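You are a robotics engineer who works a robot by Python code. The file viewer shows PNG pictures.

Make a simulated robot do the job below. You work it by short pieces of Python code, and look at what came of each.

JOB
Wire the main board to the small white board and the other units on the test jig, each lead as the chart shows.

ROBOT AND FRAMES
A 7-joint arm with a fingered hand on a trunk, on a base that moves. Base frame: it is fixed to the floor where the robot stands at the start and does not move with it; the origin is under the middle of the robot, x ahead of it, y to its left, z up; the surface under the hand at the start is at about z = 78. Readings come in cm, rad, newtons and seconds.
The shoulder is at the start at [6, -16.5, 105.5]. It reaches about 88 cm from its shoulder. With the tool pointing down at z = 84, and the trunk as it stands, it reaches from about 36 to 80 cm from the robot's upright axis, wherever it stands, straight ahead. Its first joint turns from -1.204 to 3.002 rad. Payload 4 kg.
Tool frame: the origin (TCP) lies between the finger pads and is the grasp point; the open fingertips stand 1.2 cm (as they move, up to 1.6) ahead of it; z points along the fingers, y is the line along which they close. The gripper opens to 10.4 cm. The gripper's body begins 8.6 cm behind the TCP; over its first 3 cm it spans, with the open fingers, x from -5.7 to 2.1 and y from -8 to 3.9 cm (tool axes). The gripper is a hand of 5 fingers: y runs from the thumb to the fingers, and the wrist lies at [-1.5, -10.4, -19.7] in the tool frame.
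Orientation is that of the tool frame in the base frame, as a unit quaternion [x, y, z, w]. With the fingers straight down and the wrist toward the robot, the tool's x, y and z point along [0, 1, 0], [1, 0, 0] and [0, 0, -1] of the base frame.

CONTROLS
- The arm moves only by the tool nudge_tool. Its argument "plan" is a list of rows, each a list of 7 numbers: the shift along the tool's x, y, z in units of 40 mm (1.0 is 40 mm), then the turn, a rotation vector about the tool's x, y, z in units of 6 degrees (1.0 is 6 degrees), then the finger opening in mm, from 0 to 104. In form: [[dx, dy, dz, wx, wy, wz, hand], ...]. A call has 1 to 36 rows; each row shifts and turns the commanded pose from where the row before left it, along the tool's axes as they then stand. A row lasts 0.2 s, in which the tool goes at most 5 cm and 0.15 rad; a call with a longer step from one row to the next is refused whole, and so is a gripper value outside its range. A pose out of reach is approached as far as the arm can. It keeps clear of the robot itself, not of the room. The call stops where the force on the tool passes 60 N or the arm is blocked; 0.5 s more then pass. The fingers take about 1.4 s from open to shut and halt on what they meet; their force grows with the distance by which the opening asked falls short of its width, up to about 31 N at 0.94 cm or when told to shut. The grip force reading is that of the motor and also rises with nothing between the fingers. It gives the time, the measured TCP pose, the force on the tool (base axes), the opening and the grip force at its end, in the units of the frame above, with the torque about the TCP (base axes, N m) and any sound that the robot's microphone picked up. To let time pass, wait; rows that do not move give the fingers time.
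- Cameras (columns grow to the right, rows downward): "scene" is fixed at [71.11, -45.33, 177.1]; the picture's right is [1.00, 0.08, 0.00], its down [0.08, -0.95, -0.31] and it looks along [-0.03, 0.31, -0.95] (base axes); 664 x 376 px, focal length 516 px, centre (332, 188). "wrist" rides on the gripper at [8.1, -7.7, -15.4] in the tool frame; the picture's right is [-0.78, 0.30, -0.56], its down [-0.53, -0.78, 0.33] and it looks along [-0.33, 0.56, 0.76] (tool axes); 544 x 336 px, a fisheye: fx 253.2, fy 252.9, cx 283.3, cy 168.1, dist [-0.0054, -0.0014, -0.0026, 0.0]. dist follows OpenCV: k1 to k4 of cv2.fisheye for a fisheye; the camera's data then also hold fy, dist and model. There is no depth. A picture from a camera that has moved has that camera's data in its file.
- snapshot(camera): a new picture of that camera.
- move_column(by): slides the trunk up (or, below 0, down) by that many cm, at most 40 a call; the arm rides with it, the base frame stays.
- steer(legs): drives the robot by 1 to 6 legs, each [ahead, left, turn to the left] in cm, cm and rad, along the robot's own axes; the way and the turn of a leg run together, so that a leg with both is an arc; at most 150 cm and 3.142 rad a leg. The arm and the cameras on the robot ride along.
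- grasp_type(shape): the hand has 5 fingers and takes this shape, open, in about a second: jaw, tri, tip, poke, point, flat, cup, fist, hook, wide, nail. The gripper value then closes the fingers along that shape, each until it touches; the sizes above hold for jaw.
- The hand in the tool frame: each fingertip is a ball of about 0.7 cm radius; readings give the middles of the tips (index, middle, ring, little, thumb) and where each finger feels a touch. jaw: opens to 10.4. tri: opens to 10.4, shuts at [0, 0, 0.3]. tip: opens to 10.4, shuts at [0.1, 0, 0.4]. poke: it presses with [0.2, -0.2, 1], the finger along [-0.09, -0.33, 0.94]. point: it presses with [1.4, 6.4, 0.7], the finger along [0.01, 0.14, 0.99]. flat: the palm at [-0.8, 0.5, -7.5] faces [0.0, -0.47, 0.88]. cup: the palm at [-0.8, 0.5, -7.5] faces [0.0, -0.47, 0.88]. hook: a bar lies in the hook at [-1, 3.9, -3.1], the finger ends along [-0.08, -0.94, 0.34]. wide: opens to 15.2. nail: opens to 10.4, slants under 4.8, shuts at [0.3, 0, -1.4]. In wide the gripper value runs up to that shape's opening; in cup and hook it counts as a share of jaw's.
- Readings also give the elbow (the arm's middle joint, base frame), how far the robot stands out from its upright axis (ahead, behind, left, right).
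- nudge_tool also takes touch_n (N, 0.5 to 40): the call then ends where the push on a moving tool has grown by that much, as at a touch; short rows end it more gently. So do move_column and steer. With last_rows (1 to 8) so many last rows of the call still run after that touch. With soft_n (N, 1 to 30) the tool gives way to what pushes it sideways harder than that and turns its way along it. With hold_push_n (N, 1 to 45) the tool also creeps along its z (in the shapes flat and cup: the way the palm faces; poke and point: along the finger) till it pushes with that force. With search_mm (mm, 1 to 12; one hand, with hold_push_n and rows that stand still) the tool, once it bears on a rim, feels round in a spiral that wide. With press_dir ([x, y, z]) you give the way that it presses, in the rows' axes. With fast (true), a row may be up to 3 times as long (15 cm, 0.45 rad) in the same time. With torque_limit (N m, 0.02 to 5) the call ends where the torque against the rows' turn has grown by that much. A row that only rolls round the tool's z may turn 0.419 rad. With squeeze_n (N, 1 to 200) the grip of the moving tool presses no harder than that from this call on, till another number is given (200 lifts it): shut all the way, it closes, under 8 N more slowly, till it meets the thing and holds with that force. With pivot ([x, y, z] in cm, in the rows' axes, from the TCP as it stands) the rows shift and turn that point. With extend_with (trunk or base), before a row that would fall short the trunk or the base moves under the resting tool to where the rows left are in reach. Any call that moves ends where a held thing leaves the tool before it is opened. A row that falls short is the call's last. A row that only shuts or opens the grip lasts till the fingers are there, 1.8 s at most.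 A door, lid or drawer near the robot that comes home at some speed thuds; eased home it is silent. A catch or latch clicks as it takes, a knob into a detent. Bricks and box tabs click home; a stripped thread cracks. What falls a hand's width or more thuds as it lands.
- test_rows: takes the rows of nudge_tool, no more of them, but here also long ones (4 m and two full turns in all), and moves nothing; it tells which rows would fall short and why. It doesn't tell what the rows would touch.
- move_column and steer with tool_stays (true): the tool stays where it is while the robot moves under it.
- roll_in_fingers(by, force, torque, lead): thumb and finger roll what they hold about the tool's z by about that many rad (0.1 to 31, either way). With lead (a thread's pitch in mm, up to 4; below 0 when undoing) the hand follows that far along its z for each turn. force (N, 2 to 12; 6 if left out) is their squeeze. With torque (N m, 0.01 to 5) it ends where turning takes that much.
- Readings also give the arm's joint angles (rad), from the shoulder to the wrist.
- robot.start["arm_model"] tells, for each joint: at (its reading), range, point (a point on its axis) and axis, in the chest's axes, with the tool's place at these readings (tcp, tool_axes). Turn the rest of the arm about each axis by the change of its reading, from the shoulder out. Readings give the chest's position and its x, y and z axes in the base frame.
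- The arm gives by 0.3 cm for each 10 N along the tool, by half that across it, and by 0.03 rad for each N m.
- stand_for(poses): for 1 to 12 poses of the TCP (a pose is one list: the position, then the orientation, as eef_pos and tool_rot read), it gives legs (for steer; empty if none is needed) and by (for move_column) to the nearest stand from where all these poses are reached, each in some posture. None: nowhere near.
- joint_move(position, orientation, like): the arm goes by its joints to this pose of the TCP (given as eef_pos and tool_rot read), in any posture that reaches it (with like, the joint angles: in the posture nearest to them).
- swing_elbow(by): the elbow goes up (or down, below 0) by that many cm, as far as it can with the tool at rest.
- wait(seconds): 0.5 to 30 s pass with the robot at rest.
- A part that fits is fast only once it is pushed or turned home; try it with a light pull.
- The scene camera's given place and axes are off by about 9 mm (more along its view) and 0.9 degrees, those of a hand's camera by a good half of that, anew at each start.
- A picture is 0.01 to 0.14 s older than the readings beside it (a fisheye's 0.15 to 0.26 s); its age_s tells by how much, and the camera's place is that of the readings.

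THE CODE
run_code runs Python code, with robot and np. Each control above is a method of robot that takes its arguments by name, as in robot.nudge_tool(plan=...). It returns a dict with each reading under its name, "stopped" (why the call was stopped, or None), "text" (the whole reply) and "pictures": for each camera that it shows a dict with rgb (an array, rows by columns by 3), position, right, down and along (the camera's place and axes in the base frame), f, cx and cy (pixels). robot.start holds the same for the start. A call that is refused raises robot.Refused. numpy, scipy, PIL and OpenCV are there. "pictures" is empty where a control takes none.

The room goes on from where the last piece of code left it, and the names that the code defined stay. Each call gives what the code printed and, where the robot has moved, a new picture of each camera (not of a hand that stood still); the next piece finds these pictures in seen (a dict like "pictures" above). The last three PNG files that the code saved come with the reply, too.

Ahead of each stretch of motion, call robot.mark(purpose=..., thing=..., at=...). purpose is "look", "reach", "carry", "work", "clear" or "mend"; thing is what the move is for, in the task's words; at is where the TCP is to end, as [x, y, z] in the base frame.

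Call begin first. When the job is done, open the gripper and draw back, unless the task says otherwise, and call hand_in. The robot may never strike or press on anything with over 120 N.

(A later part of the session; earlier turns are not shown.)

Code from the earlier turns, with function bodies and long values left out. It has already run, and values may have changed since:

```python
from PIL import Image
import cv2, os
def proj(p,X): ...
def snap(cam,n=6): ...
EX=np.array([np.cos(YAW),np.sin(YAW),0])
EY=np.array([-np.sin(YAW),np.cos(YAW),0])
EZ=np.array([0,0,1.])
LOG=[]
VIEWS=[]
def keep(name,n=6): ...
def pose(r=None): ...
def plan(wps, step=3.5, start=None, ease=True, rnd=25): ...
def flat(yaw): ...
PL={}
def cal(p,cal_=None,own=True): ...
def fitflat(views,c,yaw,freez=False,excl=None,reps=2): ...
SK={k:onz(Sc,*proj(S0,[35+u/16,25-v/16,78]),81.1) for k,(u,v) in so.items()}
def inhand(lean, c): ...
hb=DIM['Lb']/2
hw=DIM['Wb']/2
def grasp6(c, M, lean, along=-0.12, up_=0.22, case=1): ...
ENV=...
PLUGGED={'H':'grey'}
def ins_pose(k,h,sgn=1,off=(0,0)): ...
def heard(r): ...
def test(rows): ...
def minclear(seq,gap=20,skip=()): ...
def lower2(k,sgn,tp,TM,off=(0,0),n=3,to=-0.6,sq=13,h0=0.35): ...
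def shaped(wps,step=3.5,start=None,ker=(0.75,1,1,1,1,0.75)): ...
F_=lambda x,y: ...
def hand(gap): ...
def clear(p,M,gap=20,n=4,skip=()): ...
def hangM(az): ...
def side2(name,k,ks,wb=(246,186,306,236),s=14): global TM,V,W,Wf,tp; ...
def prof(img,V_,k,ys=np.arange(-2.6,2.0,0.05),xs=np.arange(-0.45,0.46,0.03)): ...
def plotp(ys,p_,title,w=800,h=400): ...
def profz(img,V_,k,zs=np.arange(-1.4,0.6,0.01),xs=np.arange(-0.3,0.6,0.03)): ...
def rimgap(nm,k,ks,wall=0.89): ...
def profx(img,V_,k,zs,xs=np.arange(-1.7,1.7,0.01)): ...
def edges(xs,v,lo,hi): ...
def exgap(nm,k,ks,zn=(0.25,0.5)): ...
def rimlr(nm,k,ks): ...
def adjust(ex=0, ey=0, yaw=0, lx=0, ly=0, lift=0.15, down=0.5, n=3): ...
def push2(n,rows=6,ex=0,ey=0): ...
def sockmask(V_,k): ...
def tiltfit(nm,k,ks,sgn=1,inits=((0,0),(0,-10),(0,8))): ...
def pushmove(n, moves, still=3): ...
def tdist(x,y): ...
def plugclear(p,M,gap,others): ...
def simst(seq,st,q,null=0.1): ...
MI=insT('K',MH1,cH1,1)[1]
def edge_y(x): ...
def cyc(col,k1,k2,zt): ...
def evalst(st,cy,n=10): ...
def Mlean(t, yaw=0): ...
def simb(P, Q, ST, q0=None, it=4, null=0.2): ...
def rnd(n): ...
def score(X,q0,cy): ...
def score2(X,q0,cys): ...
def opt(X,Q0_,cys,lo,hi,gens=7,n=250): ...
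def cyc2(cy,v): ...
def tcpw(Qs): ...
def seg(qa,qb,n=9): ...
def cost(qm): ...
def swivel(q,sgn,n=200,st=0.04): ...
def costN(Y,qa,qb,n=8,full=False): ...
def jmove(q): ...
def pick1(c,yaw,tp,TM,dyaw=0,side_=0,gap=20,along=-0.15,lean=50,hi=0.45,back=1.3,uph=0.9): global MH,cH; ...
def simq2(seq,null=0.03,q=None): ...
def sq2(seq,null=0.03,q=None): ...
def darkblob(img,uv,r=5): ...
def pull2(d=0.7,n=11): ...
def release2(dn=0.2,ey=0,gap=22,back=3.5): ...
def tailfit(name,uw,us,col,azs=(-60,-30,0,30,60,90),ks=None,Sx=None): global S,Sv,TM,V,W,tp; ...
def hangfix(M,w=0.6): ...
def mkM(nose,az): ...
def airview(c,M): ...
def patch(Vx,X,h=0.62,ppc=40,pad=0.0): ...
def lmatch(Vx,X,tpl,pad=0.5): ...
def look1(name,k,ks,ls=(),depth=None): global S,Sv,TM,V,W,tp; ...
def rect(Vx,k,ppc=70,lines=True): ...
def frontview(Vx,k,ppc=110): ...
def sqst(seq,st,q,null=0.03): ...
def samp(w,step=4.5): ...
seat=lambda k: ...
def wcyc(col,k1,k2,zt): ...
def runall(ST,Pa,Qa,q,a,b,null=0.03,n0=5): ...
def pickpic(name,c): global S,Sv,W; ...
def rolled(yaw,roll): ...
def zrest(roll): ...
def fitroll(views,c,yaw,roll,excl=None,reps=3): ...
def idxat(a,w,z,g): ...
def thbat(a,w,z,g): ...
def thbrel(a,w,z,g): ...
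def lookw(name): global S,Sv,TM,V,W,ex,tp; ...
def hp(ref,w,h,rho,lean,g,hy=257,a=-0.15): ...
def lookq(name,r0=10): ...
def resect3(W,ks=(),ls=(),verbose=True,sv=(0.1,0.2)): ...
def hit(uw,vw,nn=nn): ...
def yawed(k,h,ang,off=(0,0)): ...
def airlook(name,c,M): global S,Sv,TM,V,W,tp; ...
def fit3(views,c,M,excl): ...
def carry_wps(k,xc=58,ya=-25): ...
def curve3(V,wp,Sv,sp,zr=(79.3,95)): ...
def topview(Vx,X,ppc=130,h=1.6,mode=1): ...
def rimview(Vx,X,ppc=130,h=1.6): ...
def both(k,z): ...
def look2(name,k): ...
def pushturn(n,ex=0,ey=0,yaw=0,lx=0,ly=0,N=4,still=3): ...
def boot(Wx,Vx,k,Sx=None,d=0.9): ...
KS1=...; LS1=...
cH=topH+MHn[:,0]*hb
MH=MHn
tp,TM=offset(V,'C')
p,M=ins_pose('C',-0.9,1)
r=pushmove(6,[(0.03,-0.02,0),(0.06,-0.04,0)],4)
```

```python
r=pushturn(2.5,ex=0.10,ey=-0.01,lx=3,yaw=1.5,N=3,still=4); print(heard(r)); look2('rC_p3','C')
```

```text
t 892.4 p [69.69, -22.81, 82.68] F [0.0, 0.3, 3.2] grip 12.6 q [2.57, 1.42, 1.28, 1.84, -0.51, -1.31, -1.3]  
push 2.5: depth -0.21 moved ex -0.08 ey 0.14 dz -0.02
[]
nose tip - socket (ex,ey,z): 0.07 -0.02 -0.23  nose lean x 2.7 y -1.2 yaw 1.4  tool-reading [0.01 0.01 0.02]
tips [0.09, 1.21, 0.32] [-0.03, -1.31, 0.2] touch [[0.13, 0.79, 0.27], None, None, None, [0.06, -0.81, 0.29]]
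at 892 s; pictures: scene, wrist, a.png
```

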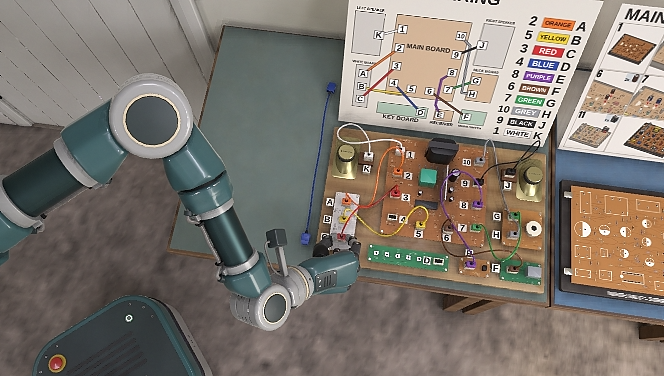

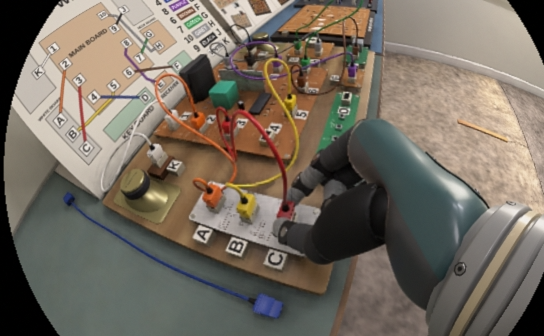

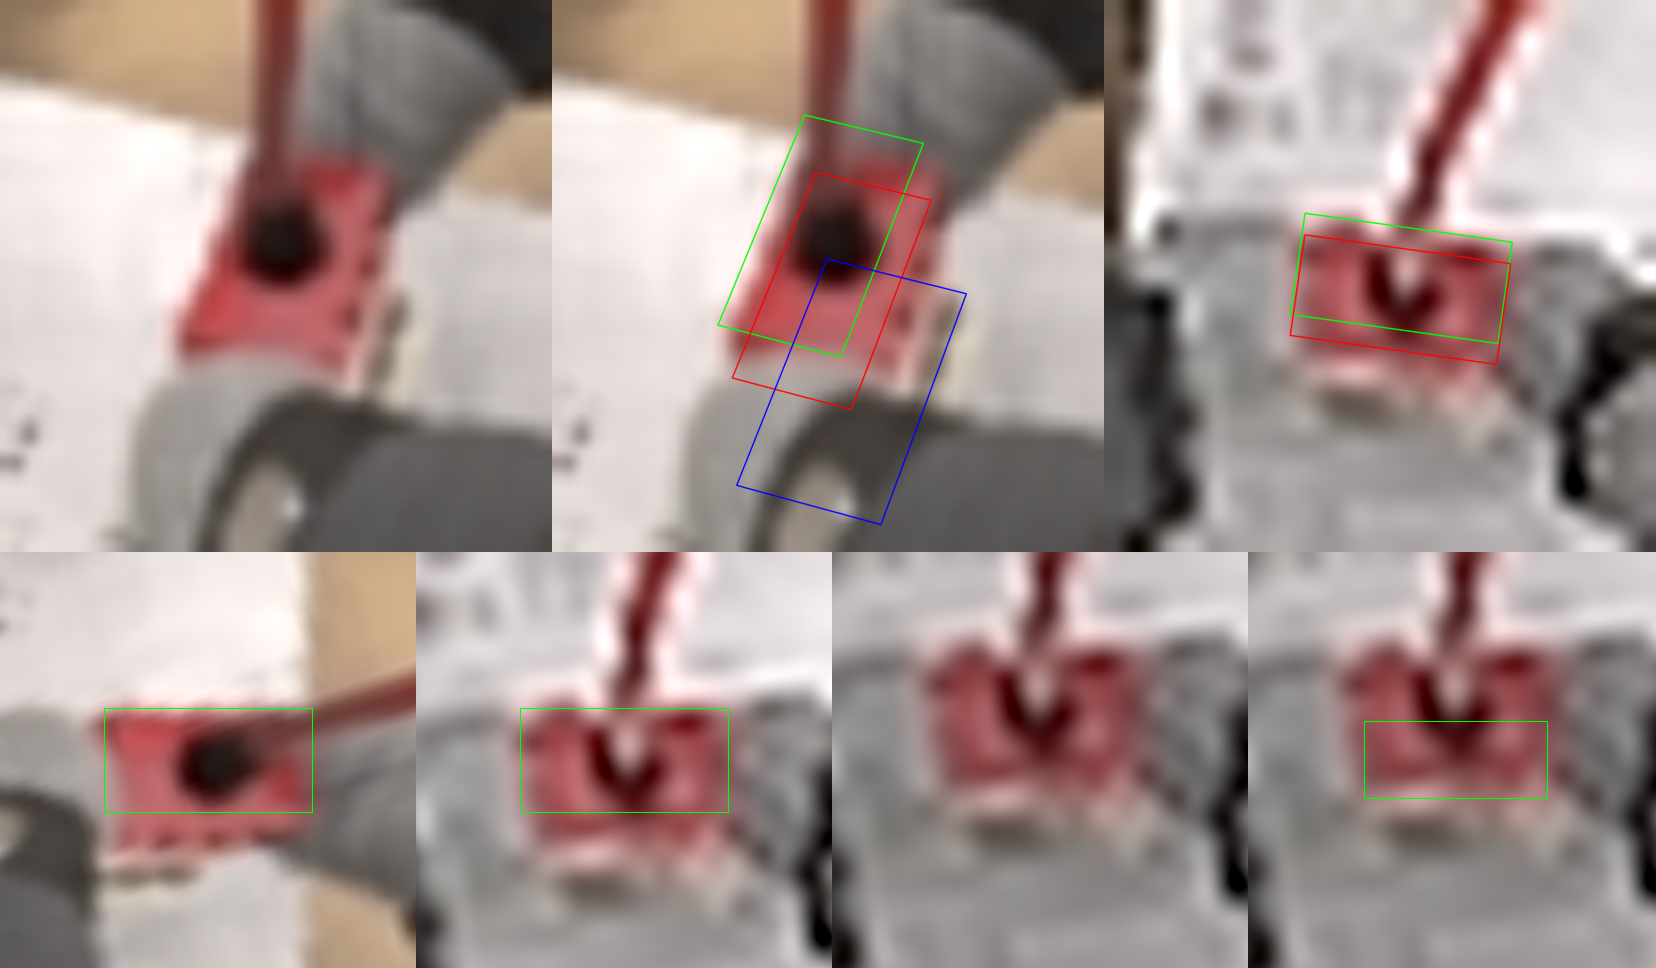

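```python
r=pushmove(8,[(0,0,0)],4); print(heard(r)); look2('rC_p4','C')
```

```text
t 893.5 p [69.78, -22.84, 82.57] F [0.2, -0.5, 6.7] grip 12.6 q [2.57, 1.42, 1.28, 1.83, -0.51, -1.31, -1.31]  
push 8: depth -0.32 moved ex 0.09 ey -0.02 dz -0.11
[]
nose tip - socket (ex,ey,z): 0.13 -0.02 -0.35  nose lean x 2.8 y -1.0 yaw 1.5  tool-reading [-0.03  0.03  0.01]
tips [0.09, 1.21, 0.32] [0.08, -1.33, 0.3] touch [[0.12, 0.77, 0.27], None, None, None, [-0.01, -0.75, 0.33]]
at 894 s; pictures: scene, wrist, a.png
```

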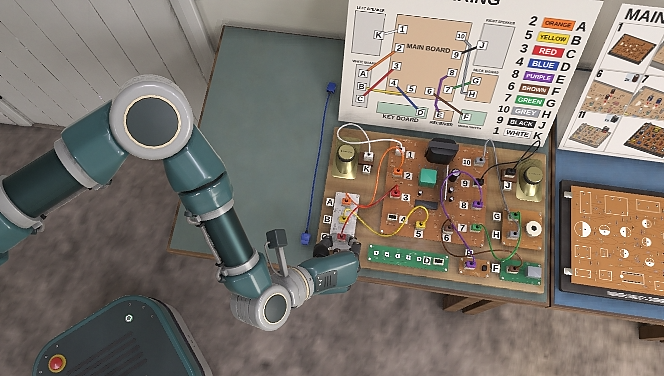

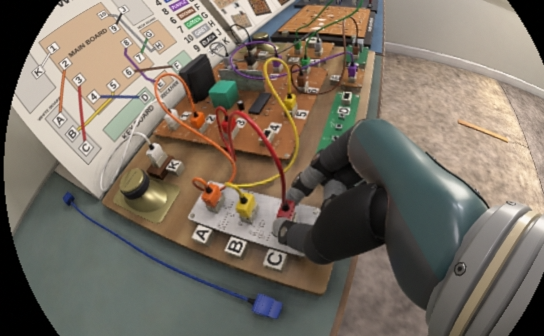

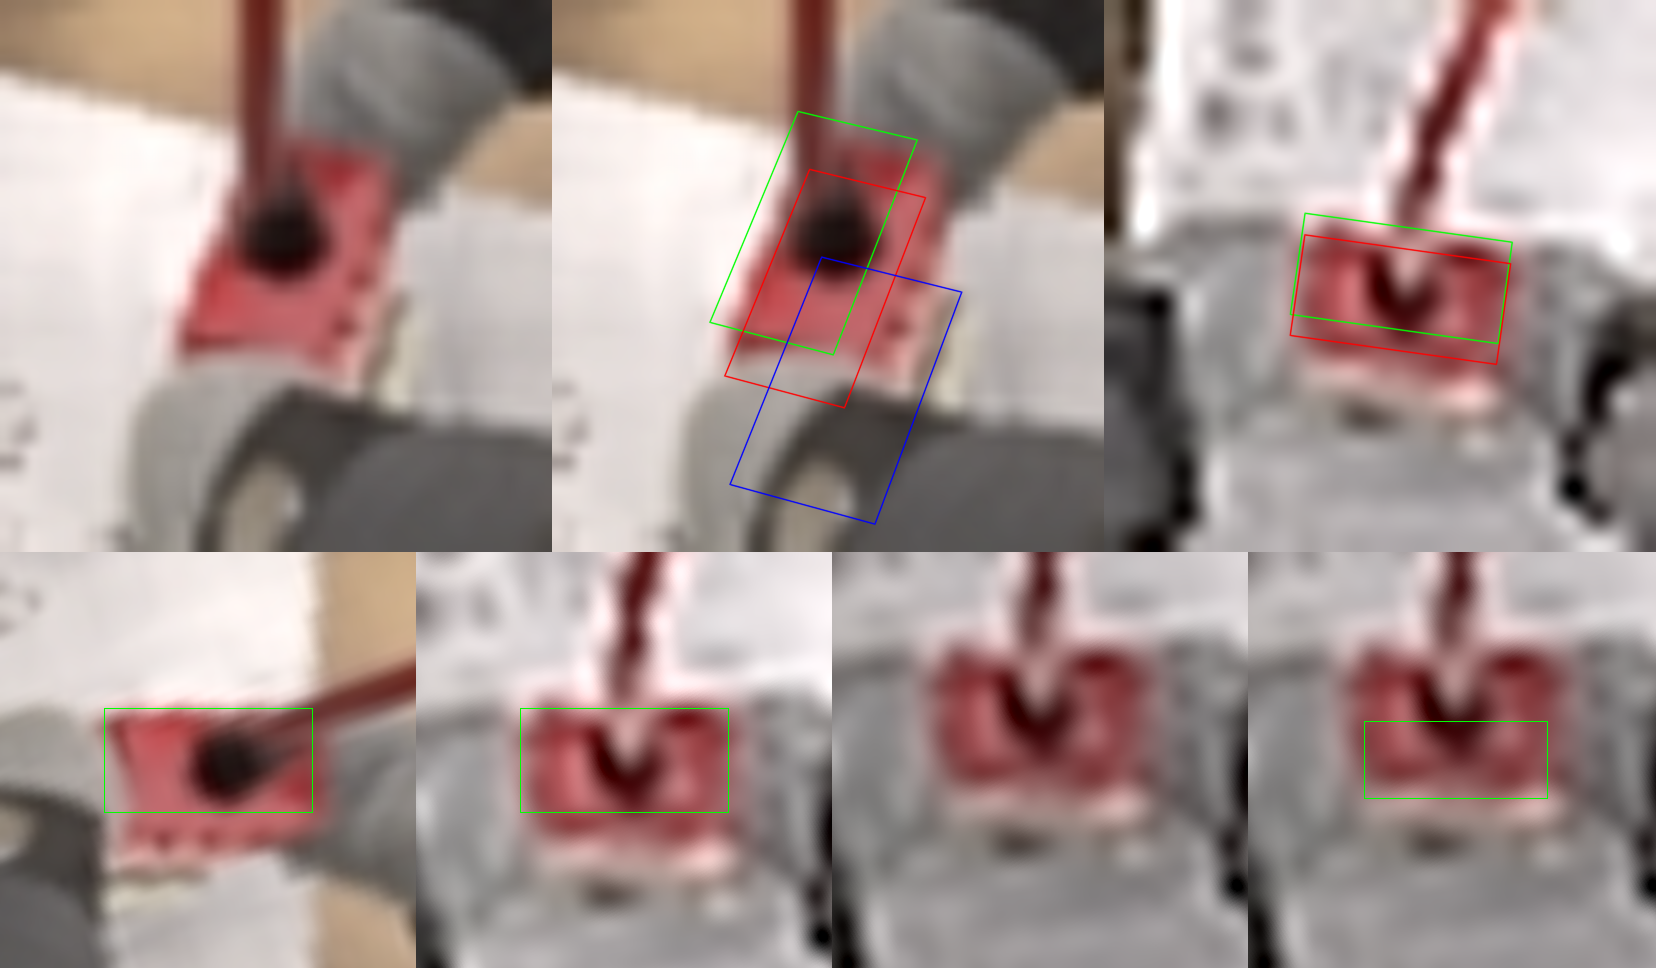

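```python
W=keep('rC_p4b',24); o2=[]
def rimv(Vx,X,ppc=190,h=1.0):
    xs=np.arange(-h,h,1/ppc); ys=np.arange(h,-h,-1/ppc); uv=proj(Vx,X+(xs[None,:,None]+0.2)*EX+ys[:,None,None]*EY).astype(np.float32)
    o=cv2.remap(Vx['rgb'].astype(np.float32),uv[...,0],uv[...,1],cv2.INTER_CUBIC); o=np.ascontiguousarray((255*np.clip(o/np.percentile(o,99.5),0,1)).astype(np.uint8)); c_=int(h*ppc); o2=o.copy()
    cv2.rectangle(o2,(int(c_-0.905*ppc),int(c_-0.295*ppc)),(int(c_+0.505*ppc),int(c_+0.295*ppc)),(0,255,0),1); return np.vstack([o,o2])
for nm in ('rT2b','rC_low','rC_p1','rC_p3','rC_p4b'):
    Wx=[w for w in VIEWS if w['name']==nm][-1]; Vx=resect3(Wx,['C'] if nm=='rT2b' else KS1,['A','B','C'] if nm=='rT2b' else LS1,verbose=False); Vx['rgb']=Wx['rgb']; o2.append(rimv(Vx,SK['C']))
Image.fromarray(np.hstack(o2)).save('a.png')
```

```text
at 894 s; pictures: a.png
```

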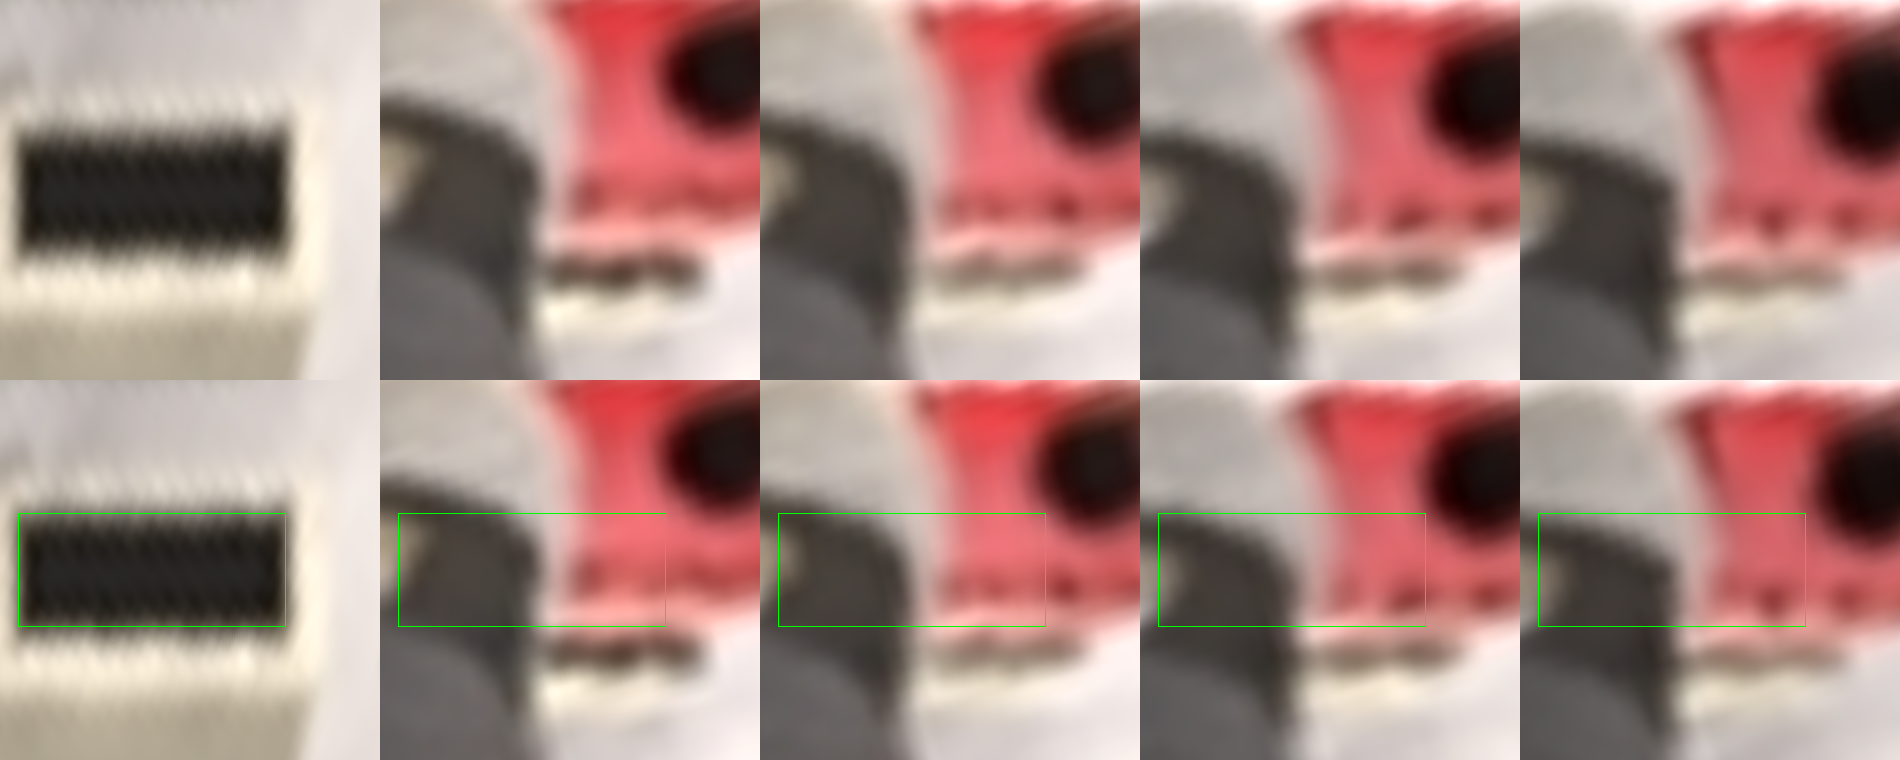

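```python
r=pushmove(12,[(-0.02,0,0),(-0.04,0,0)],5); print(heard(r)); look2('rC_p5','C')
```

```text
t 895.5 p [69.78, -22.73, 82.18] F [1.5, -1.1, 9.5] grip 12.1 q [2.58, 1.44, 1.29, 1.82, -0.5, -1.3, -1.32] ['heard: snap'] 
push 12: depth -0.71 moved ex -0.01 ey 0.11 dz -0.39
['heard: snap']
nose tip - socket (ex,ey,z): 0.09 0.01 -0.82  nose lean x 2.7 y -1.1 yaw 1.4  tool-reading [-0.06 -0.05 -0.07]
tips [0.19, 1.18, 0.35] [0.01, -1.33, 0.3] touch [[0.28, 0.79, 0.26], None, None, None, [0.07, -0.92, 0.36]]
at 895 s; pictures: scene, wrist, a.png
```

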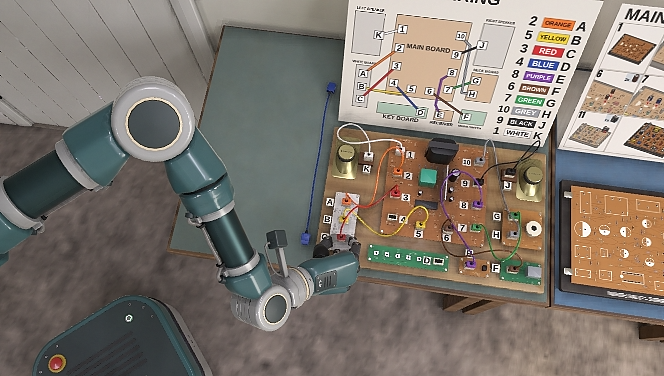

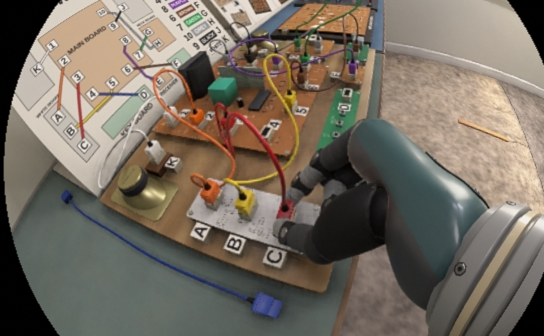

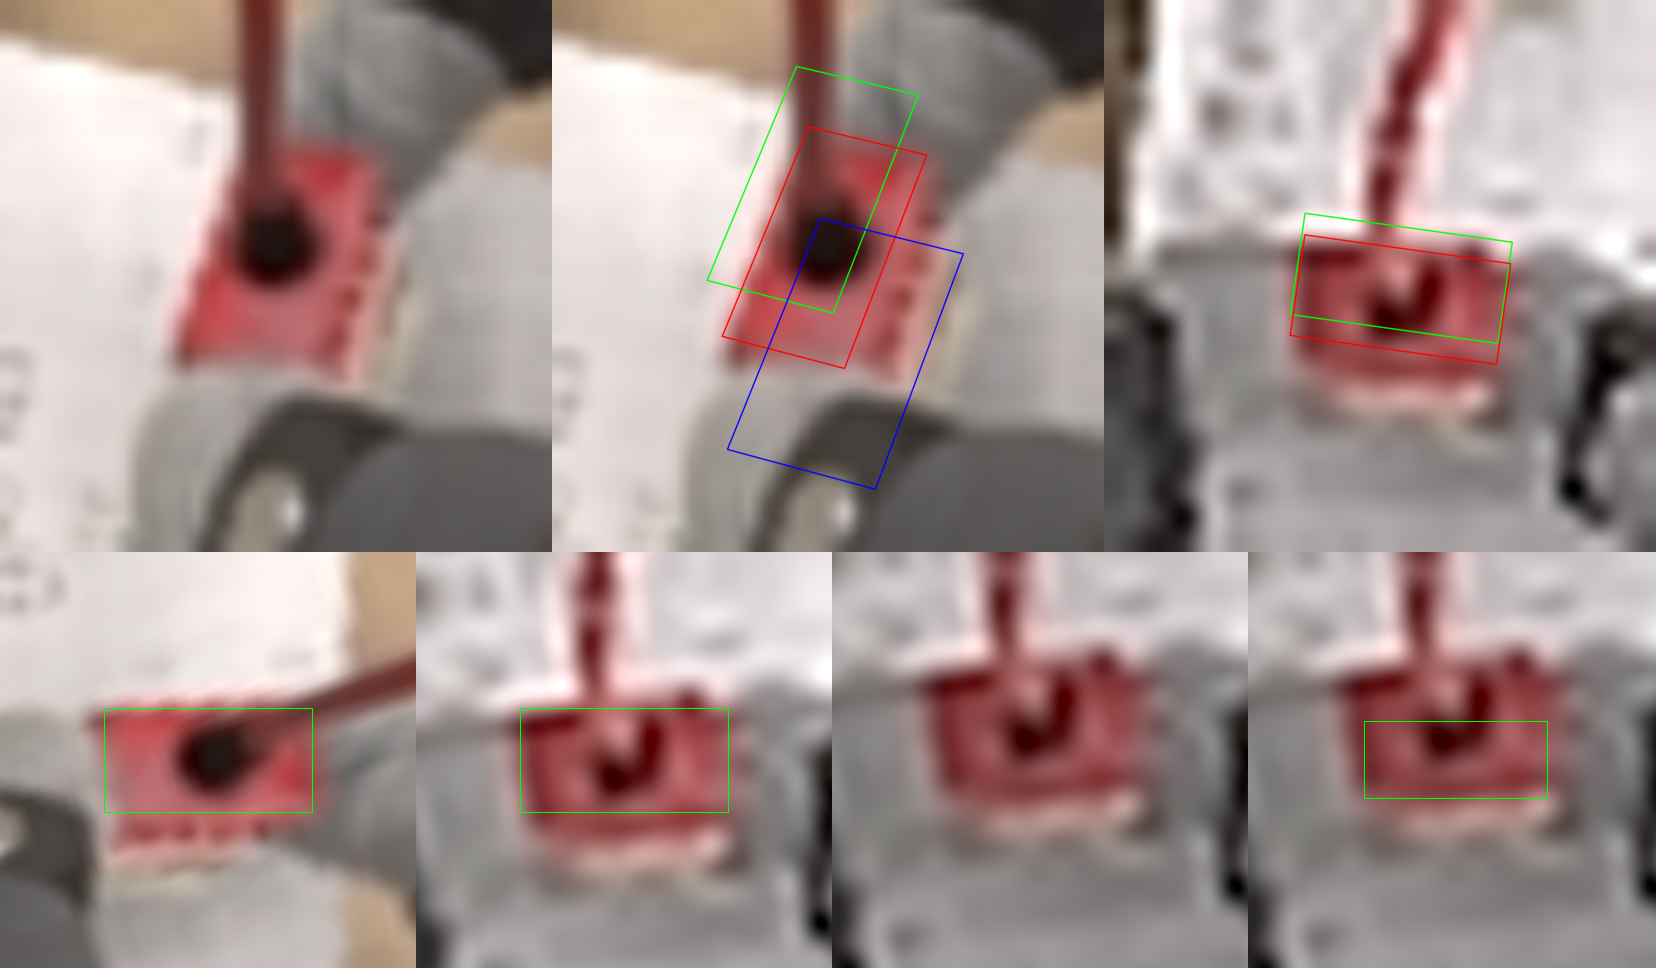

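```python
r=pushmove(12.5,[(0.03,0,0)],3); print(heard(r))
r=pull2(1.15,17); print(heard(r))
look1('rC_pull','C',KS1,LS1,depth=0.8)
fr=np.array([l['wrist_torque'] for l in LOG if abs(np.array(l['wrist_force'])).max()<0.8 and l['eef_pos'][2]>84]); print('free torque mean/sd',fr.mean(0),fr.std(0))
for l in LOG:
    if 843<l['t']<872:
        F=np.array(l.get('mean force',l['wrist_force'])); P=np.array(l['eef_pos']); Mo=np.array(l['wrist_torque'])*100+np.cross(P-(SK['3']-EZ*0.35),F); print(l['t'],np.round(F,1),np.round(Mo,1))
```

```text
t 896.5 p [69.71, -22.85, 81.97] F [-1.3, -1.0, 12.0] grip 12.8 q [2.58, 1.44, 1.29, 1.81, -0.49, -1.3, -1.32]  
push 12.5: depth -0.92 moved ex -0.06 ey -0.12 dz -0.21
[]
t 898.9 p [69.75, -22.71, 82.38] F [0.2, 1.0, -6.4] grip 11.9 q [2.57, 1.42, 1.28, 1.84, -0.5, -1.31, -1.31]  
rose 0.41 ['mean force: [-0.32, 1.52, -7.57]']
[]
nose tip - socket (ex,ey,z): 0.04 0.04 -0.55  nose lean x 2.6 y -1.0 yaw 1.4  tool-reading [-0.07 -0.03 -0.  ]
tips [0.13, 1.17, 0.29] [-0.12, -1.27, 0.18] touch [[0.09, 0.81, 0.31], None, None, None, [-0.1, -0.78, 0.28]]
free torque mean/sd [-0.01  0.    0.  ] [0.02 0.02 0.02]
843.4 [-1.5 -2.9 10.1] [-1.3 -3.3 -4.2]
845.0 [-0.1 -1.9 11.7] [-1.6  5.  -0.3]
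846.2 [-0.3 -1.9 13.7] [-1.9  1.7 -1.4]
849.0 [ 2.5 -0.7 -4. ] [ 2.   4.9 -9.2]
850.5 [ 0.6  1.5 -0.3] [ 0.3 -0.2  2.7]
853.6 [-0.2  0.1  0.1] [-2.2 -0.3 -0.1]
854.7 [-0.4 -0.7  0.4] [-3.3  1.5 -6.2]
856.8 [-2.5 -4.1 12.4] [ 7.3  2.5 -6.4]
858.4 [ 0.8 -2.  14.4] [-4.2  5.2  0.5]
861.1 [ 1.6  1.5 -7.8] [-1.9  2.7 -7.1]
862.4 [-2.  -0.6 -5.4] [-2.3  0.4 -7.1]
864.1 [ 0.5  1.4 -0.3] [ 0.1  0.8 -3.7]
866.1 [-0.6  0.3 12.8] [-1.8  3.1  3.6]
868.7 [-1.1  2.1 -8. ] [-1.5 -2.9 -1.7]
870.1 [-2.6 -0.3 10.2] [-0.1 -2.8 -0.7]
871.6 [ 1.1 -0.2 -0.3] [0.4 0.2 1.7]
at 899 s; pictures: scene, wrist, a.png
```

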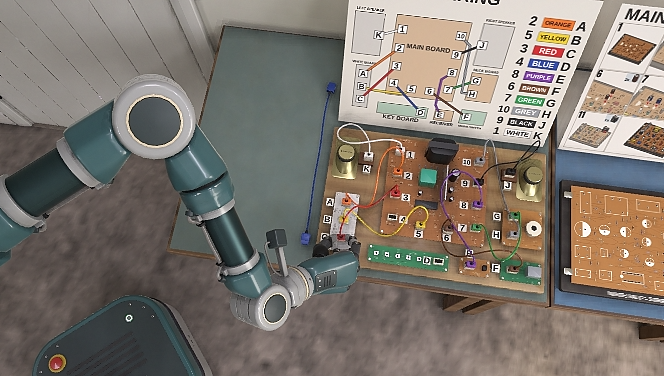

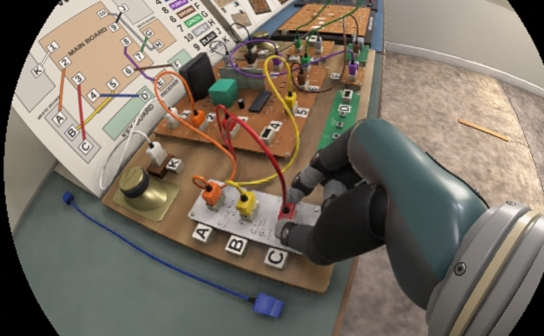

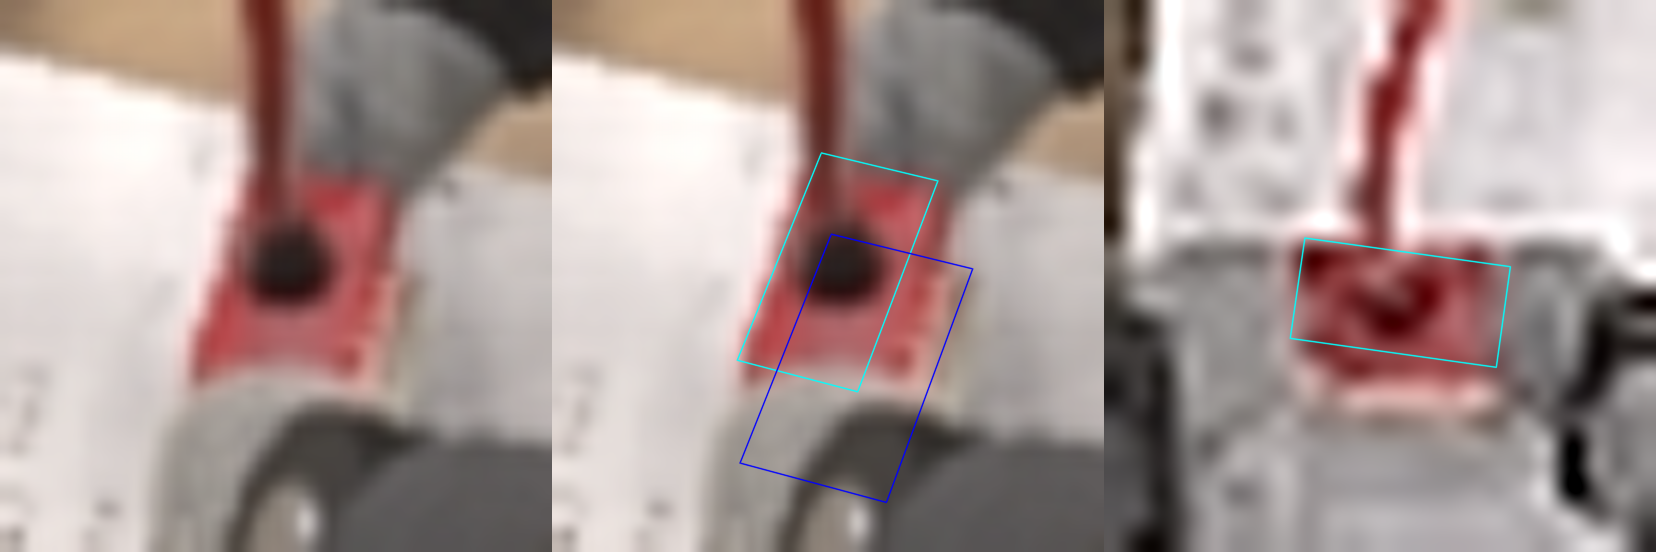

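```python
PLUGGED['C']='red'
W=keep('blue_far',16); V=resect3(W,KS1,LS1); V['rgb']=W['rgb']; S=snap('scene',16); Sv=cal(S)
cb=PL['blue_n']['c']; yb=PL['blue_n']['yaw']; print(ENV['jig'])
# rectified view of the table beside the jig
xs=np.arange(-4,5,1/90); ys=np.arange(4,-6,-1/90); X0=np.array([cb[0],cb[1],78.97]); out=[]
for Vx,z in ((V,78.97),(V,79.3)):
    uv=proj(Vx,np.array([cb[0],cb[1],z])+xs[None,:,None]*EX+ys[:,None,None]*EY).astype(np.float32); o=np.ascontiguousarray(cv2.remap(Vx['rgb'],uv[...,0],uv[...,1],cv2.INTER_CUBIC))
    f=lambda P:(int((((P-X0)@EX)+4)*90),int((4-((P-X0)@EY))*90))
    Mp=flat(yb); Q=[cb+Mp[:,0]*a+Mp[:,1]*b for a,b in((-hb,-hw),(hb,-hw),(hb,hw),(-hb,hw))]; cv2.polylines(o,[np.array([f(q) for q in Q])],True,(0,255,255),1)
    (jc,jh,jt)=ENV['jig']; J=np.array([jc[0],jc[1],z]); Q=[J+EX*a*jh[0]+EY*b*jh[1] for a,b in((-1,-1),(1,-1),(1,1),(-1,1))]; cv2.polylines(o,[np.array([f(q) for q in Q])],True,(255,0,0),1); out.append(o)
Image.fromarray(np.hstack(out)).save('a.png')
for lean in (45,50,56,62,70,80):
    s=''
    for dy,ro,gap,u_ in ((0,0,18,0.15),(0,0,18,0.3),(0,8,18,0.3),(0,-8,18,0.3),(15,0,19,0.25),(-15,0,19,0.25),(30,0,21,0.25)):
        pp,Mp=grasp6(cb,rolled(yb+np.radians(dy),np.radians(ro)),lean,-0.2,u_,1); cl=clear(pp,Mp,gap,6); d={k:v for v,k,n in cl[::-1]}; s+=' | %5.2f %5.2f'%(d.get('jig',9),d.get('table',9))
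    print(lean,s)
```

```text
resect3  4(-0.94) L1(0.87) L2(0.84) L3(0.36) L4(0.90) L5(0.87) LK(0.94) LA(0.94) LB(0.87) LC(0.85) LD(0.74) res [0.4 0.1 0.3 0.1 0.1 0.1 0.1 0.1]
((86.2, -14.3), (21.3, 13.7), 79.3)
45  | -0.82  0.33 | -0.67  0.48 | -0.40  0.17 | -0.96  0.19 | -0.72  0.43 | -0.72  0.43 | -0.60  0.43
50  | -0.87  0.25 | -0.72  0.40 | -0.45  0.08 | -1.01  0.14 | -0.77  0.35 | -0.77  0.35 | -0.59  0.35
56  | -0.95  0.14 | -0.80  0.29 | -0.52 -0.35 | -1.08  0.07 | -0.85  0.24 | -0.85  0.24 | -0.57  0.24
62  | -1.02 -1.27 | -0.87 -1.12 | -0.59 -2.29 | -1.15 -0.00 | -0.91 -1.17 | -0.92 -1.17 | -0.55 -1.17
70  | -1.12 -3.28 | -0.97 -3.43 | -0.69 -2.30 | -1.22 -2.54 | -0.92 -3.38 | -1.02 -3.38 | -0.54 -3.38
80  | -1.29 -1.21 | -1.14 -1.36 | -0.83 -1.63 | -1.59 -1.79 | -1.15 -1.31 | -1.19 -1.31 | -0.56 -1.31
at 899 s; pictures: a.png
```

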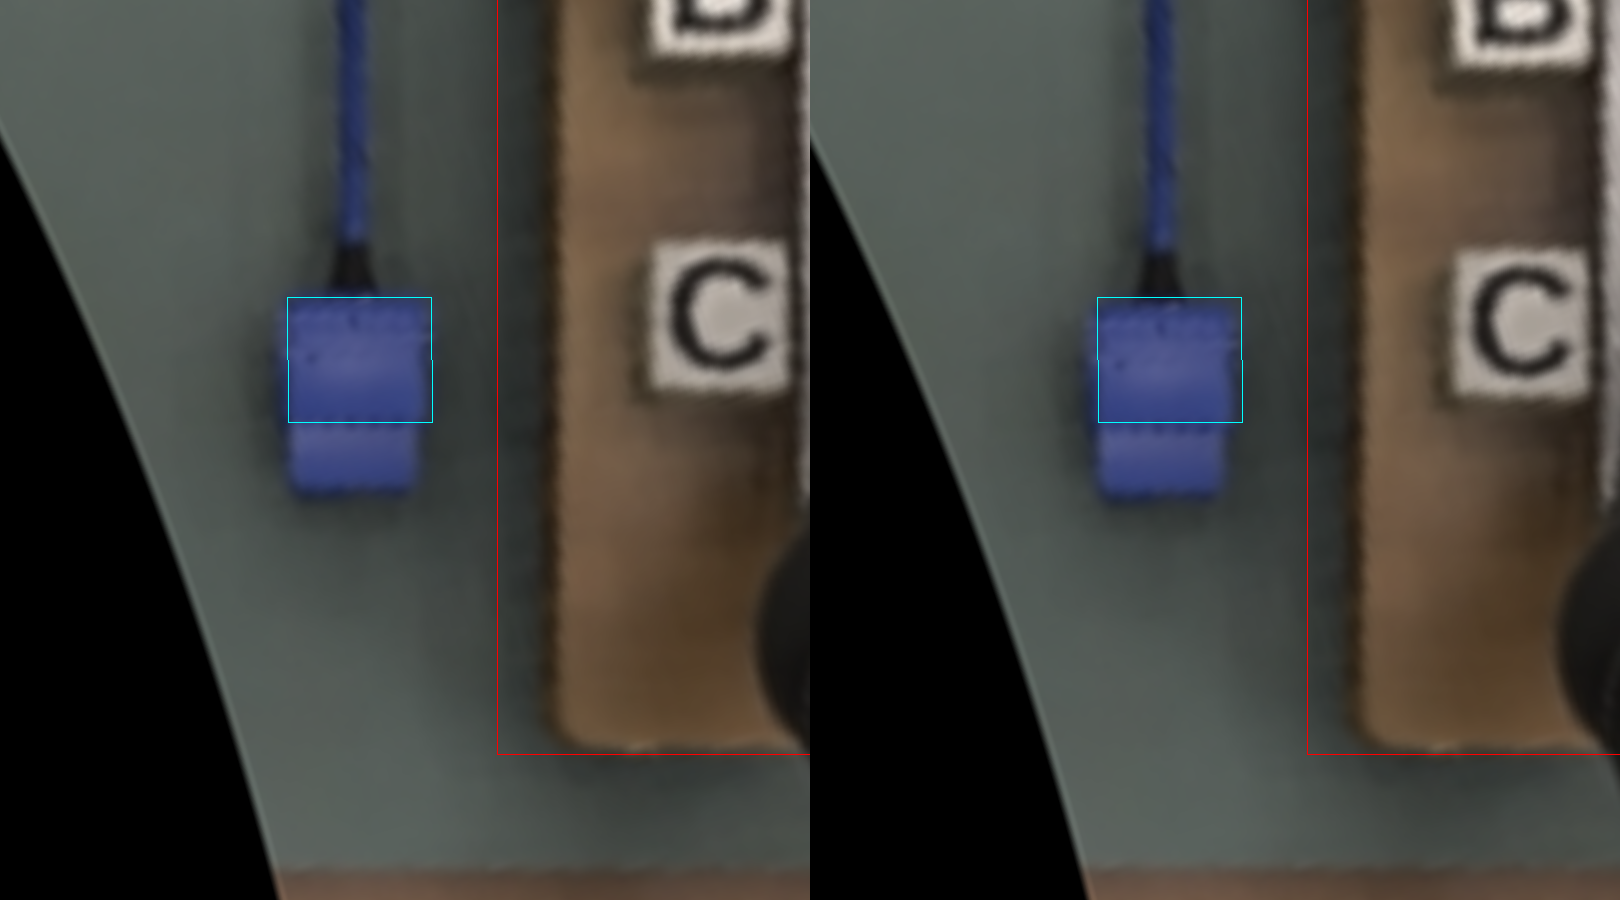

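```python
cb,yb,e=fitflat([V,Sv],cb,yb); print(cb,np.degrees(yb),e); PL['blue_n']['c']=cb; PL['blue_n']['yaw']=yb
jc,jh,jt=ENV['jig']; jc=np.array(jc)+EX[:2]*0.25; ENV['jig']=(tuple(jc),(jh[0]-0.25,jh[1]),jt)
for lean in (40,45,50,54):
    s=''
    for dy,ro,gap,u_ in ((0,0,18,0.15),(0,0,18,0.3),(0,6,18,0.3),(0,10,18,0.35),(0,14,18,0.45),(15,8,19,0.3),(30,0,21,0.25),(30,8,21,0.3)):
        pp,Mp=grasp6(cb,rolled(yb+np.radians(dy),np.radians(ro)),lean,-0.2,u_,1); cl=clear(pp,Mp,gap,6); d={k:(v,n) for v,k,n in cl[::-1]}; s+=' | %5.2f %s %5.2f'%(d['jig'][0],d['jig'][1][:6],d['table'][0])
    print(lean,s)
C_,R_,N_=hand(18); 
for i in np.where(np.char.startswith(N_,'idx')|np.char.startswith(N_,'thb'))[0]: 
    if C_[i][2]>-4: print(N_[i],np.round(C_[i],2),round(R_[i],2))
```

```text
[ 62.8  -22.27  78.57] -93.45153739434222 7.326178931239446
40  | -0.60 idx  0.38 | -0.58 idx  0.53 | -0.36 idx  0.33 | -0.16 idx  0.22 |  0.09 idx  0.15 | -0.13 idx  0.25 | -0.06 idx  0.48 |  0.14 idx  0.24
45  | -0.60 idx  0.33 | -0.60 idx  0.48 | -0.41 idx  0.25 | -0.21 idx  0.14 |  0.04 idx  0.07 | -0.16 idx  0.16 | -0.04 idx  0.43 |  0.13 idx  0.15
50  | -0.65 idx  0.25 | -0.60 idx  0.40 | -0.45 idx  0.16 | -0.26 idx  0.05 | -0.02 idx -0.02 | -0.18 idx  0.08 | -0.02 idx  0.35 |  0.12 idx  0.07
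54  | -0.72 idx  0.18 | -0.60 idx  0.33 | -0.48 idx  0.09 | -0.30 idx -0.02 | -0.06 idx -0.49 | -0.20 idx  0.00 | -0.01 idx  0.28 |  0.11 idx -0.01
idxtip [0.1  1.65 0.46] 0.65
idxtip [0.12 1.82 0.06] 0.67
idx [ 0.15  1.99 -0.35] 0.68
idx [ 0.18  2.16 -0.75] 0.7
idx [ 0.2   2.33 -1.16] 0.72
idx [ 0.2   2.33 -1.16] 0.72
idx [ 0.25  2.6  -1.61] 0.75
idx [ 0.3   2.88 -2.06] 0.78
idx [ 0.35  3.15 -2.51] 0.82
idx [ 0.4   3.42 -2.96] 0.85
idx [ 0.4   3.42 -2.96] 0.85
idx [ 0.52  3.37 -3.92] 0.91
thbtip [ 0.   -1.7   0.35] 0.68
thbtip [ 0.18 -1.98 -0.16] 0.72
thb [ 0.35 -2.26 -0.68] 0.76
thb [ 0.52 -2.54 -1.19] 0.81
thb [ 0.7  -2.82 -1.7 ] 0.85
thb [ 0.7  -2.82 -1.7 ] 0.85
thb [ 0.68 -3.08 -2.65] 0.96
thb [ 0.65 -3.32 -3.6 ] 1.08
at 899 s; pictures: none, as the robot has not moved
```

```python
Mb=flat(yb)
def tippose(al,lat,z,dy,gap=21,ro=0):
    # index tip centre at (along, lateral) of the blue plug, z over the table
    _,Mx=grasp6(cb,rolled(yb+np.radians(dy),np.radians(ro)),50,0,0,1); C_,R_,N_=hand(gap); it=C_[np.where(N_=='idxtip')[0][0]]
    X=cb+Mb[:,0]*al+Mb[:,1]*lat; X[2]=78.15+z; return X-Mx@it,Mx
for dy,ro in ((0,0),(15,0),(25,0),(25,6),(35,0)):
    s=''
    for lat,z in ((1.5,0.95),(1.45,1.1),(1.35,1.25)):
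        p_,M_=tippose(-0.3,lat,z,dy,ro=ro); cl=clear(p_,M_,21,3); s+=' | %s %s'%(cl[0],plugclear(p_,M_,21,['blue_n'])[0])
    print(dy,ro,s)
cn=cb-Mb[:,1]*1.5; pp,Mp=grasp6(cn,Mb,50,-0.2,0.12,1); print(clear(pp,Mp,21,4))
PL['tmp_n']=dict(c=cn,yaw=yb); sv=(cH,MH); cH=np.array([-0.05,-0.04,0.67]); MH=inhand(50,[0,0,0])[1]
xt=75.5; yt=edge_y(xt)-2; p4,M4=ins_pose('4',-0.9,1); pD,MD=ins_pose('D',-0.9,1); pt,Mt=grasp6(np.array([xt,yt-0.5,65.5]),hangM(20),50,-0.2,0,1); pt2,Mt2=grasp6(np.array([xt,yt-0.5,65.5]),hangM(-35),50,-0.2,0,1)
cyc=[((66,-26,90),Mlean(0.8)),((62,-21,88),Mlean(0.3,15)),tippose(-0.3,1.45,1.1,25),(pp,Mp),(pp+[0,9,17],Mlean(0.12)),((62,-8,111),Mlean(0.25,5)),((62,-36,111),Mlean(0.3,-5)),((66,-50,106),Mlean(0.45,-5)),((73,-46,96),Mlean(0.65)),((xt,-36,92),Mlean(0.8)),(p4+[-2,-3,6],MI),(p4,M4),((xt,-34,88),MI),((xt,-37,70),MI),(pt,Mt),(pt2,Mt2),((xt+3,-36,82),MI),(pD+[-1,-3,6],MI),(pD,MD)]
cH,MH=sv; q=None; st=(*pose(),0)
for w in cyc:
    _,seq=plan([(w[0],w[1],0)],step=3,start=st,ease=False); o=simq2(seq,0.03,q); q=o[-1][0]; st=seq[-1]; print(np.round(w[0],0),np.round(q,2),'m %.2f err %.2f'%(min(x[2] for x in o),max(x[1] for x in o)))
```

```text
0 0  | (-0.29, 'jig', 'idx') (0.06, 'blue_n', 'body', 'idxtip') | (-0.14, 'jig', 'idx') (0.06, 'blue_n', 'body', 'idxtip') | (0.04, 'jig', 'idx') (0.05, 'blue_n', 'body', 'idxtip')
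15 0  | (-0.14, 'jig', 'idx') (0.06, 'blue_n', 'body', 'idxtip') | (-0.01, 'jig', 'idx') (0.06, 'blue_n', 'body', 'idxtip') | (0.16, 'jig', 'idx') (0.05, 'blue_n', 'body', 'idxtip')
25 0  | (-0.03, 'jig', 'idx') (0.06, 'blue_n', 'body', 'idxtip') | (0.09, 'jig', 'idx') (0.06, 'blue_n', 'body', 'idxtip') | (0.26, 'jig', 'idx') (0.05, 'blue_n', 'body', 'idxtip')
25 6  | (0.02, 'jig', 'idx') (0.06, 'blue_n', 'body', 'idxtip') | (0.14, 'jig', 'idx') (0.06, 'blue_n', 'body', 'idxtip') | (0.31, 'jig', 'idx') (0.05, 'blue_n', 'body', 'idxtip')
35 0  | (0.08, 'jig', 'idx') (0.06, 'blue_n', 'body', 'idxtip') | (0.19, 'jig', 'idx') (0.06, 'blue_n', 'body', 'idxtip') | (0.36, 'jig', 'idx') (0.05, 'blue_n', 'body', 'idxtip')
[(0.2, 'jig', 'idx'), (0.22, 'table', 'thb'), (1.75, 'whiteb', 'idx'), (3.13, 'SB', 'idx')]
[ 66 -26  90] [ 2.38  1.09  1.27  2.09 -0.8  -1.05 -1.25] m 0.42 err 0.00
[ 62 -21  88] [ 2.16  0.76  1.72  2.01 -1.17 -0.18 -1.31] m 0.41 err 0.00
[ 62. -22.  80.] [ 1.57  0.73  2.22  1.83 -1.07  0.1  -1.39] m 0.34 err 0.00
[ 61. -22.  79.] [ 2.05  1.06  2.24  1.53 -0.82  0.77 -1.71] m 0.33 err 0.00
[ 61. -13.  96.] [ 2.49  0.75  1.84  1.54 -0.59  0.89 -2.03] m 0.42 err 0.00
[ 62  -8 111] [ 2.73  0.52  1.67  1.44 -0.48  0.98 -2.29] m 0.24 err 0.00
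[ 62 -36 111] [ 2.95  0.27  1.08  2.03 -0.54  0.51 -2.46] m 0.02 err 0.00
[ 66 -50 106] [ 2.97  0.23  0.67  2.06 -0.2   0.16 -3.  ] m 0.00 err 21.63
[ 73 -46  96] [ 2.97  0.29  0.76  2.03 -0.43 -0.08 -2.75] m 0.00 err 43.64
[ 76. -36.  92.] [ 2.93  1.44  0.45  1.74 -0.89 -1.28 -1.05] m 0.00 err 43.41
[ 77. -21.  88.] [ 2.75  1.34  0.98  1.63 -0.71 -1.1  -1.03] m 0.08 err 0.00
[ 79. -18.  82.] [ 2.69  1.47  1.14  1.45 -0.63 -0.97 -1.05] m 0.24 err 0.00
[ 76. -34.  88.] [ 2.4   1.65  1.03  1.68 -0.58 -1.52 -0.94] m 0.33 err 0.00
[ 76. -37.  70.] [ 2.47  1.99  1.25  1.3  -0.41 -1.32 -1.17] m 0.50 err 0.00
[ 76. -33.  66.] [ 2.42  2.18  1.24  0.82 -0.57 -1.34 -1.21] m 0.39 err 0.00
[ 75. -33.  66.] [ 2.56  1.78  1.53  1.46  0.01 -0.82 -1.37] m 0.41 err 0.00
[ 78. -36.  82.] [ 2.18  1.8   1.35  1.45 -0.55 -1.4  -0.99] m 0.48 err 0.00
[ 87. -29.  88.] [ 2.07  1.76  1.3   1.15 -0.62 -1.21 -0.67] m 0.64 err 0.00
[ 88. -26.  82.] [ 2.17  1.81  1.36  0.99 -0.64 -1.03 -0.73] m 0.75 err 0.00
at 899 s; pictures: none, as the robot has not moved
```

```python
cn=cb-Mb[:,1]*2.0; pp,Mp=grasp6(cn,Mb,50,-0.2,0.12,1); print(clear(pp,Mp,21,2))
for lat,z in ((1.15,1.35),(1.25,1.27)):
    p_,M_=tippose(-0.25,lat,z,0); print(clear(p_,M_,21,3),plugclear(p_,M_,21,['blue_n']))
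cyc=[((66,-26,90),Mlean(0.8)),((61,-21,89),Mlean(0.25,-3)),tippose(-0.25,1.15,4,0),tippose(-0.25,1.15,1.35,0),(pp,Mp),(pp+[0,9,17],Mlean(0.12)),((61,-8,111),Mlean(0.25,5)),((60,-36,111),Mlean(0.3,-5)),((65,-51,106),Mlean(0.45,-5)),((73,-47,96),Mlean(0.65)),((xt,-36,92),Mlean(0.8)),(p4+[-2,-3,6],MI),(p4,M4),((xt,-34,88),MI),((xt,-37,70),MI),(pt,Mt),((xt+3,-36,82),MI),(pD+[-1,-3,6],MI),(pD,MD)]
q=None; st=(*pose(),0)
for w in cyc:
    _,seq=plan([(w[0],w[1],0)],step=3,start=st,ease=False); o=simq2(seq,0.03,q); q=o[-1][0]; st=seq[-1]; print(np.round(w[0],0),np.round(q,2),'m %.2f err %.2f'%(min(x[2] for x in o),max(x[1] for x in o)))
rows0,st,wb=release2(0.4,0.05,21,4.0); ph,Mh=tippose(-3.0,1.15,5.0,0)
wps=wb+[((66,-26.5,90),Mlean(0.8),21),((61,-21,89.5),Mlean(0.25,-3),21),(ph,Mh,21)]
rows,seq=shaped(wps,3.6,start=st); _=sq2(seq); print(len(rows),minclear(seq[2:],21),test(rows0+rows))
```

```text
[(0.22, 'table', 'thb'), (0.51, 'jig', 'idx')]
[(0.25, 'jig', 'idx'), (1.12, 'table', 'thb'), (1.24, 'whiteb', 'idx')] [(-0.01, 'blue_n', 'body', 'idxtip'), (0.57, 'blue_n', 'nose', 'idxtip')]
[(0.12, 'jig', 'idx'), (1.04, 'table', 'thb'), (1.12, 'whiteb', 'idx')] [(-0.01, 'blue_n', 'body', 'idxtip'), (0.57, 'blue_n', 'nose', 'idxtip')]
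[ 66 -26  90] [ 2.38  1.09  1.27  2.09 -0.8  -1.05 -1.25] m 0.42 err 0.00
[ 61 -21  89] [ 1.75  0.68  1.77  1.87 -2.14 -0.54  0.02] m 0.41 err 0.00
[ 62. -22.  83.] [ 1.22  0.65  2.02  1.57 -2.32 -0.78  0.24] m 0.54 err 0.00
[ 62. -22.  80.] [ 1.15  0.64  2.08  1.53 -2.29 -0.79  0.28] m 0.49 err 0.00
[ 61. -22.  79.] [ 1.13  0.6   2.09  1.55 -2.26 -0.8   0.29] m 0.48 err 0.00
[ 61. -13.  96.] [ 1.43  0.61  1.57  1.56 -2.18 -1.07  0.07] m 0.55 err 0.00
[ 61  -8 111] [ 1.72  0.64  1.16  1.47 -2.11 -1.25 -0.1 ] m 0.70 err 0.00
[ 60 -36 111] [ 1.97  0.8   0.91  2.09 -1.86 -1.   -0.8 ] m 0.42 err 0.00
[ 65 -51 106] [ 2.67  1.41  0.19  2.03 -1.28 -1.37 -1.24] m 0.30 err 0.00
[ 73 -47  96] [ 2.63  1.77  0.32  1.79 -0.8  -1.6  -0.99] m 0.20 err 0.00
[ 76. -36.  92.] [ 2.77  1.47  0.58  1.74 -0.87 -1.31 -1.02] m 0.20 err 0.00
[ 77. -21.  88.] [ 2.69  1.35  1.03  1.63 -0.7  -1.11 -1.02] m 0.21 err 0.00
[ 79. -18.  82.] [ 2.64  1.47  1.18  1.45 -0.63 -0.97 -1.05] m 0.29 err 0.00
[ 76. -34.  88.] [ 2.37  1.65  1.06  1.68 -0.58 -1.52 -0.95] m 0.37 err 0.00
[ 76. -37.  70.] [ 2.45  1.98  1.27  1.3  -0.42 -1.31 -1.17] m 0.51 err 0.00
[ 76. -33.  66.] [ 2.41  2.18  1.26  0.82 -0.58 -1.34 -1.22] m 0.39 err 0.00
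[ 78. -36.  82.] [ 2.24  1.8   1.28  1.45 -0.53 -1.41 -0.98] m 0.47 err 0.00
[ 87. -29.  88.] [ 2.12  1.76  1.24  1.15 -0.61 -1.22 -0.66] m 0.64 err 0.00
[ 88. -26.  82.] [ 2.22  1.82  1.3   0.99 -0.62 -1.04 -0.72] m 0.75 err 0.00
n 20 min 0.41 at 0 [ 2.55  1.42  1.3   1.84 -0.5  -1.31 -1.31] end 0.57 [ 1.19  0.64  1.96  1.5  -2.29 -0.89  0.24] err 0.00 min|q6| 0.21 elbow z 104
20 (0.99, 'bC', 'idxtip', 0) True
at 899 s; pictures: scene, wrist
```

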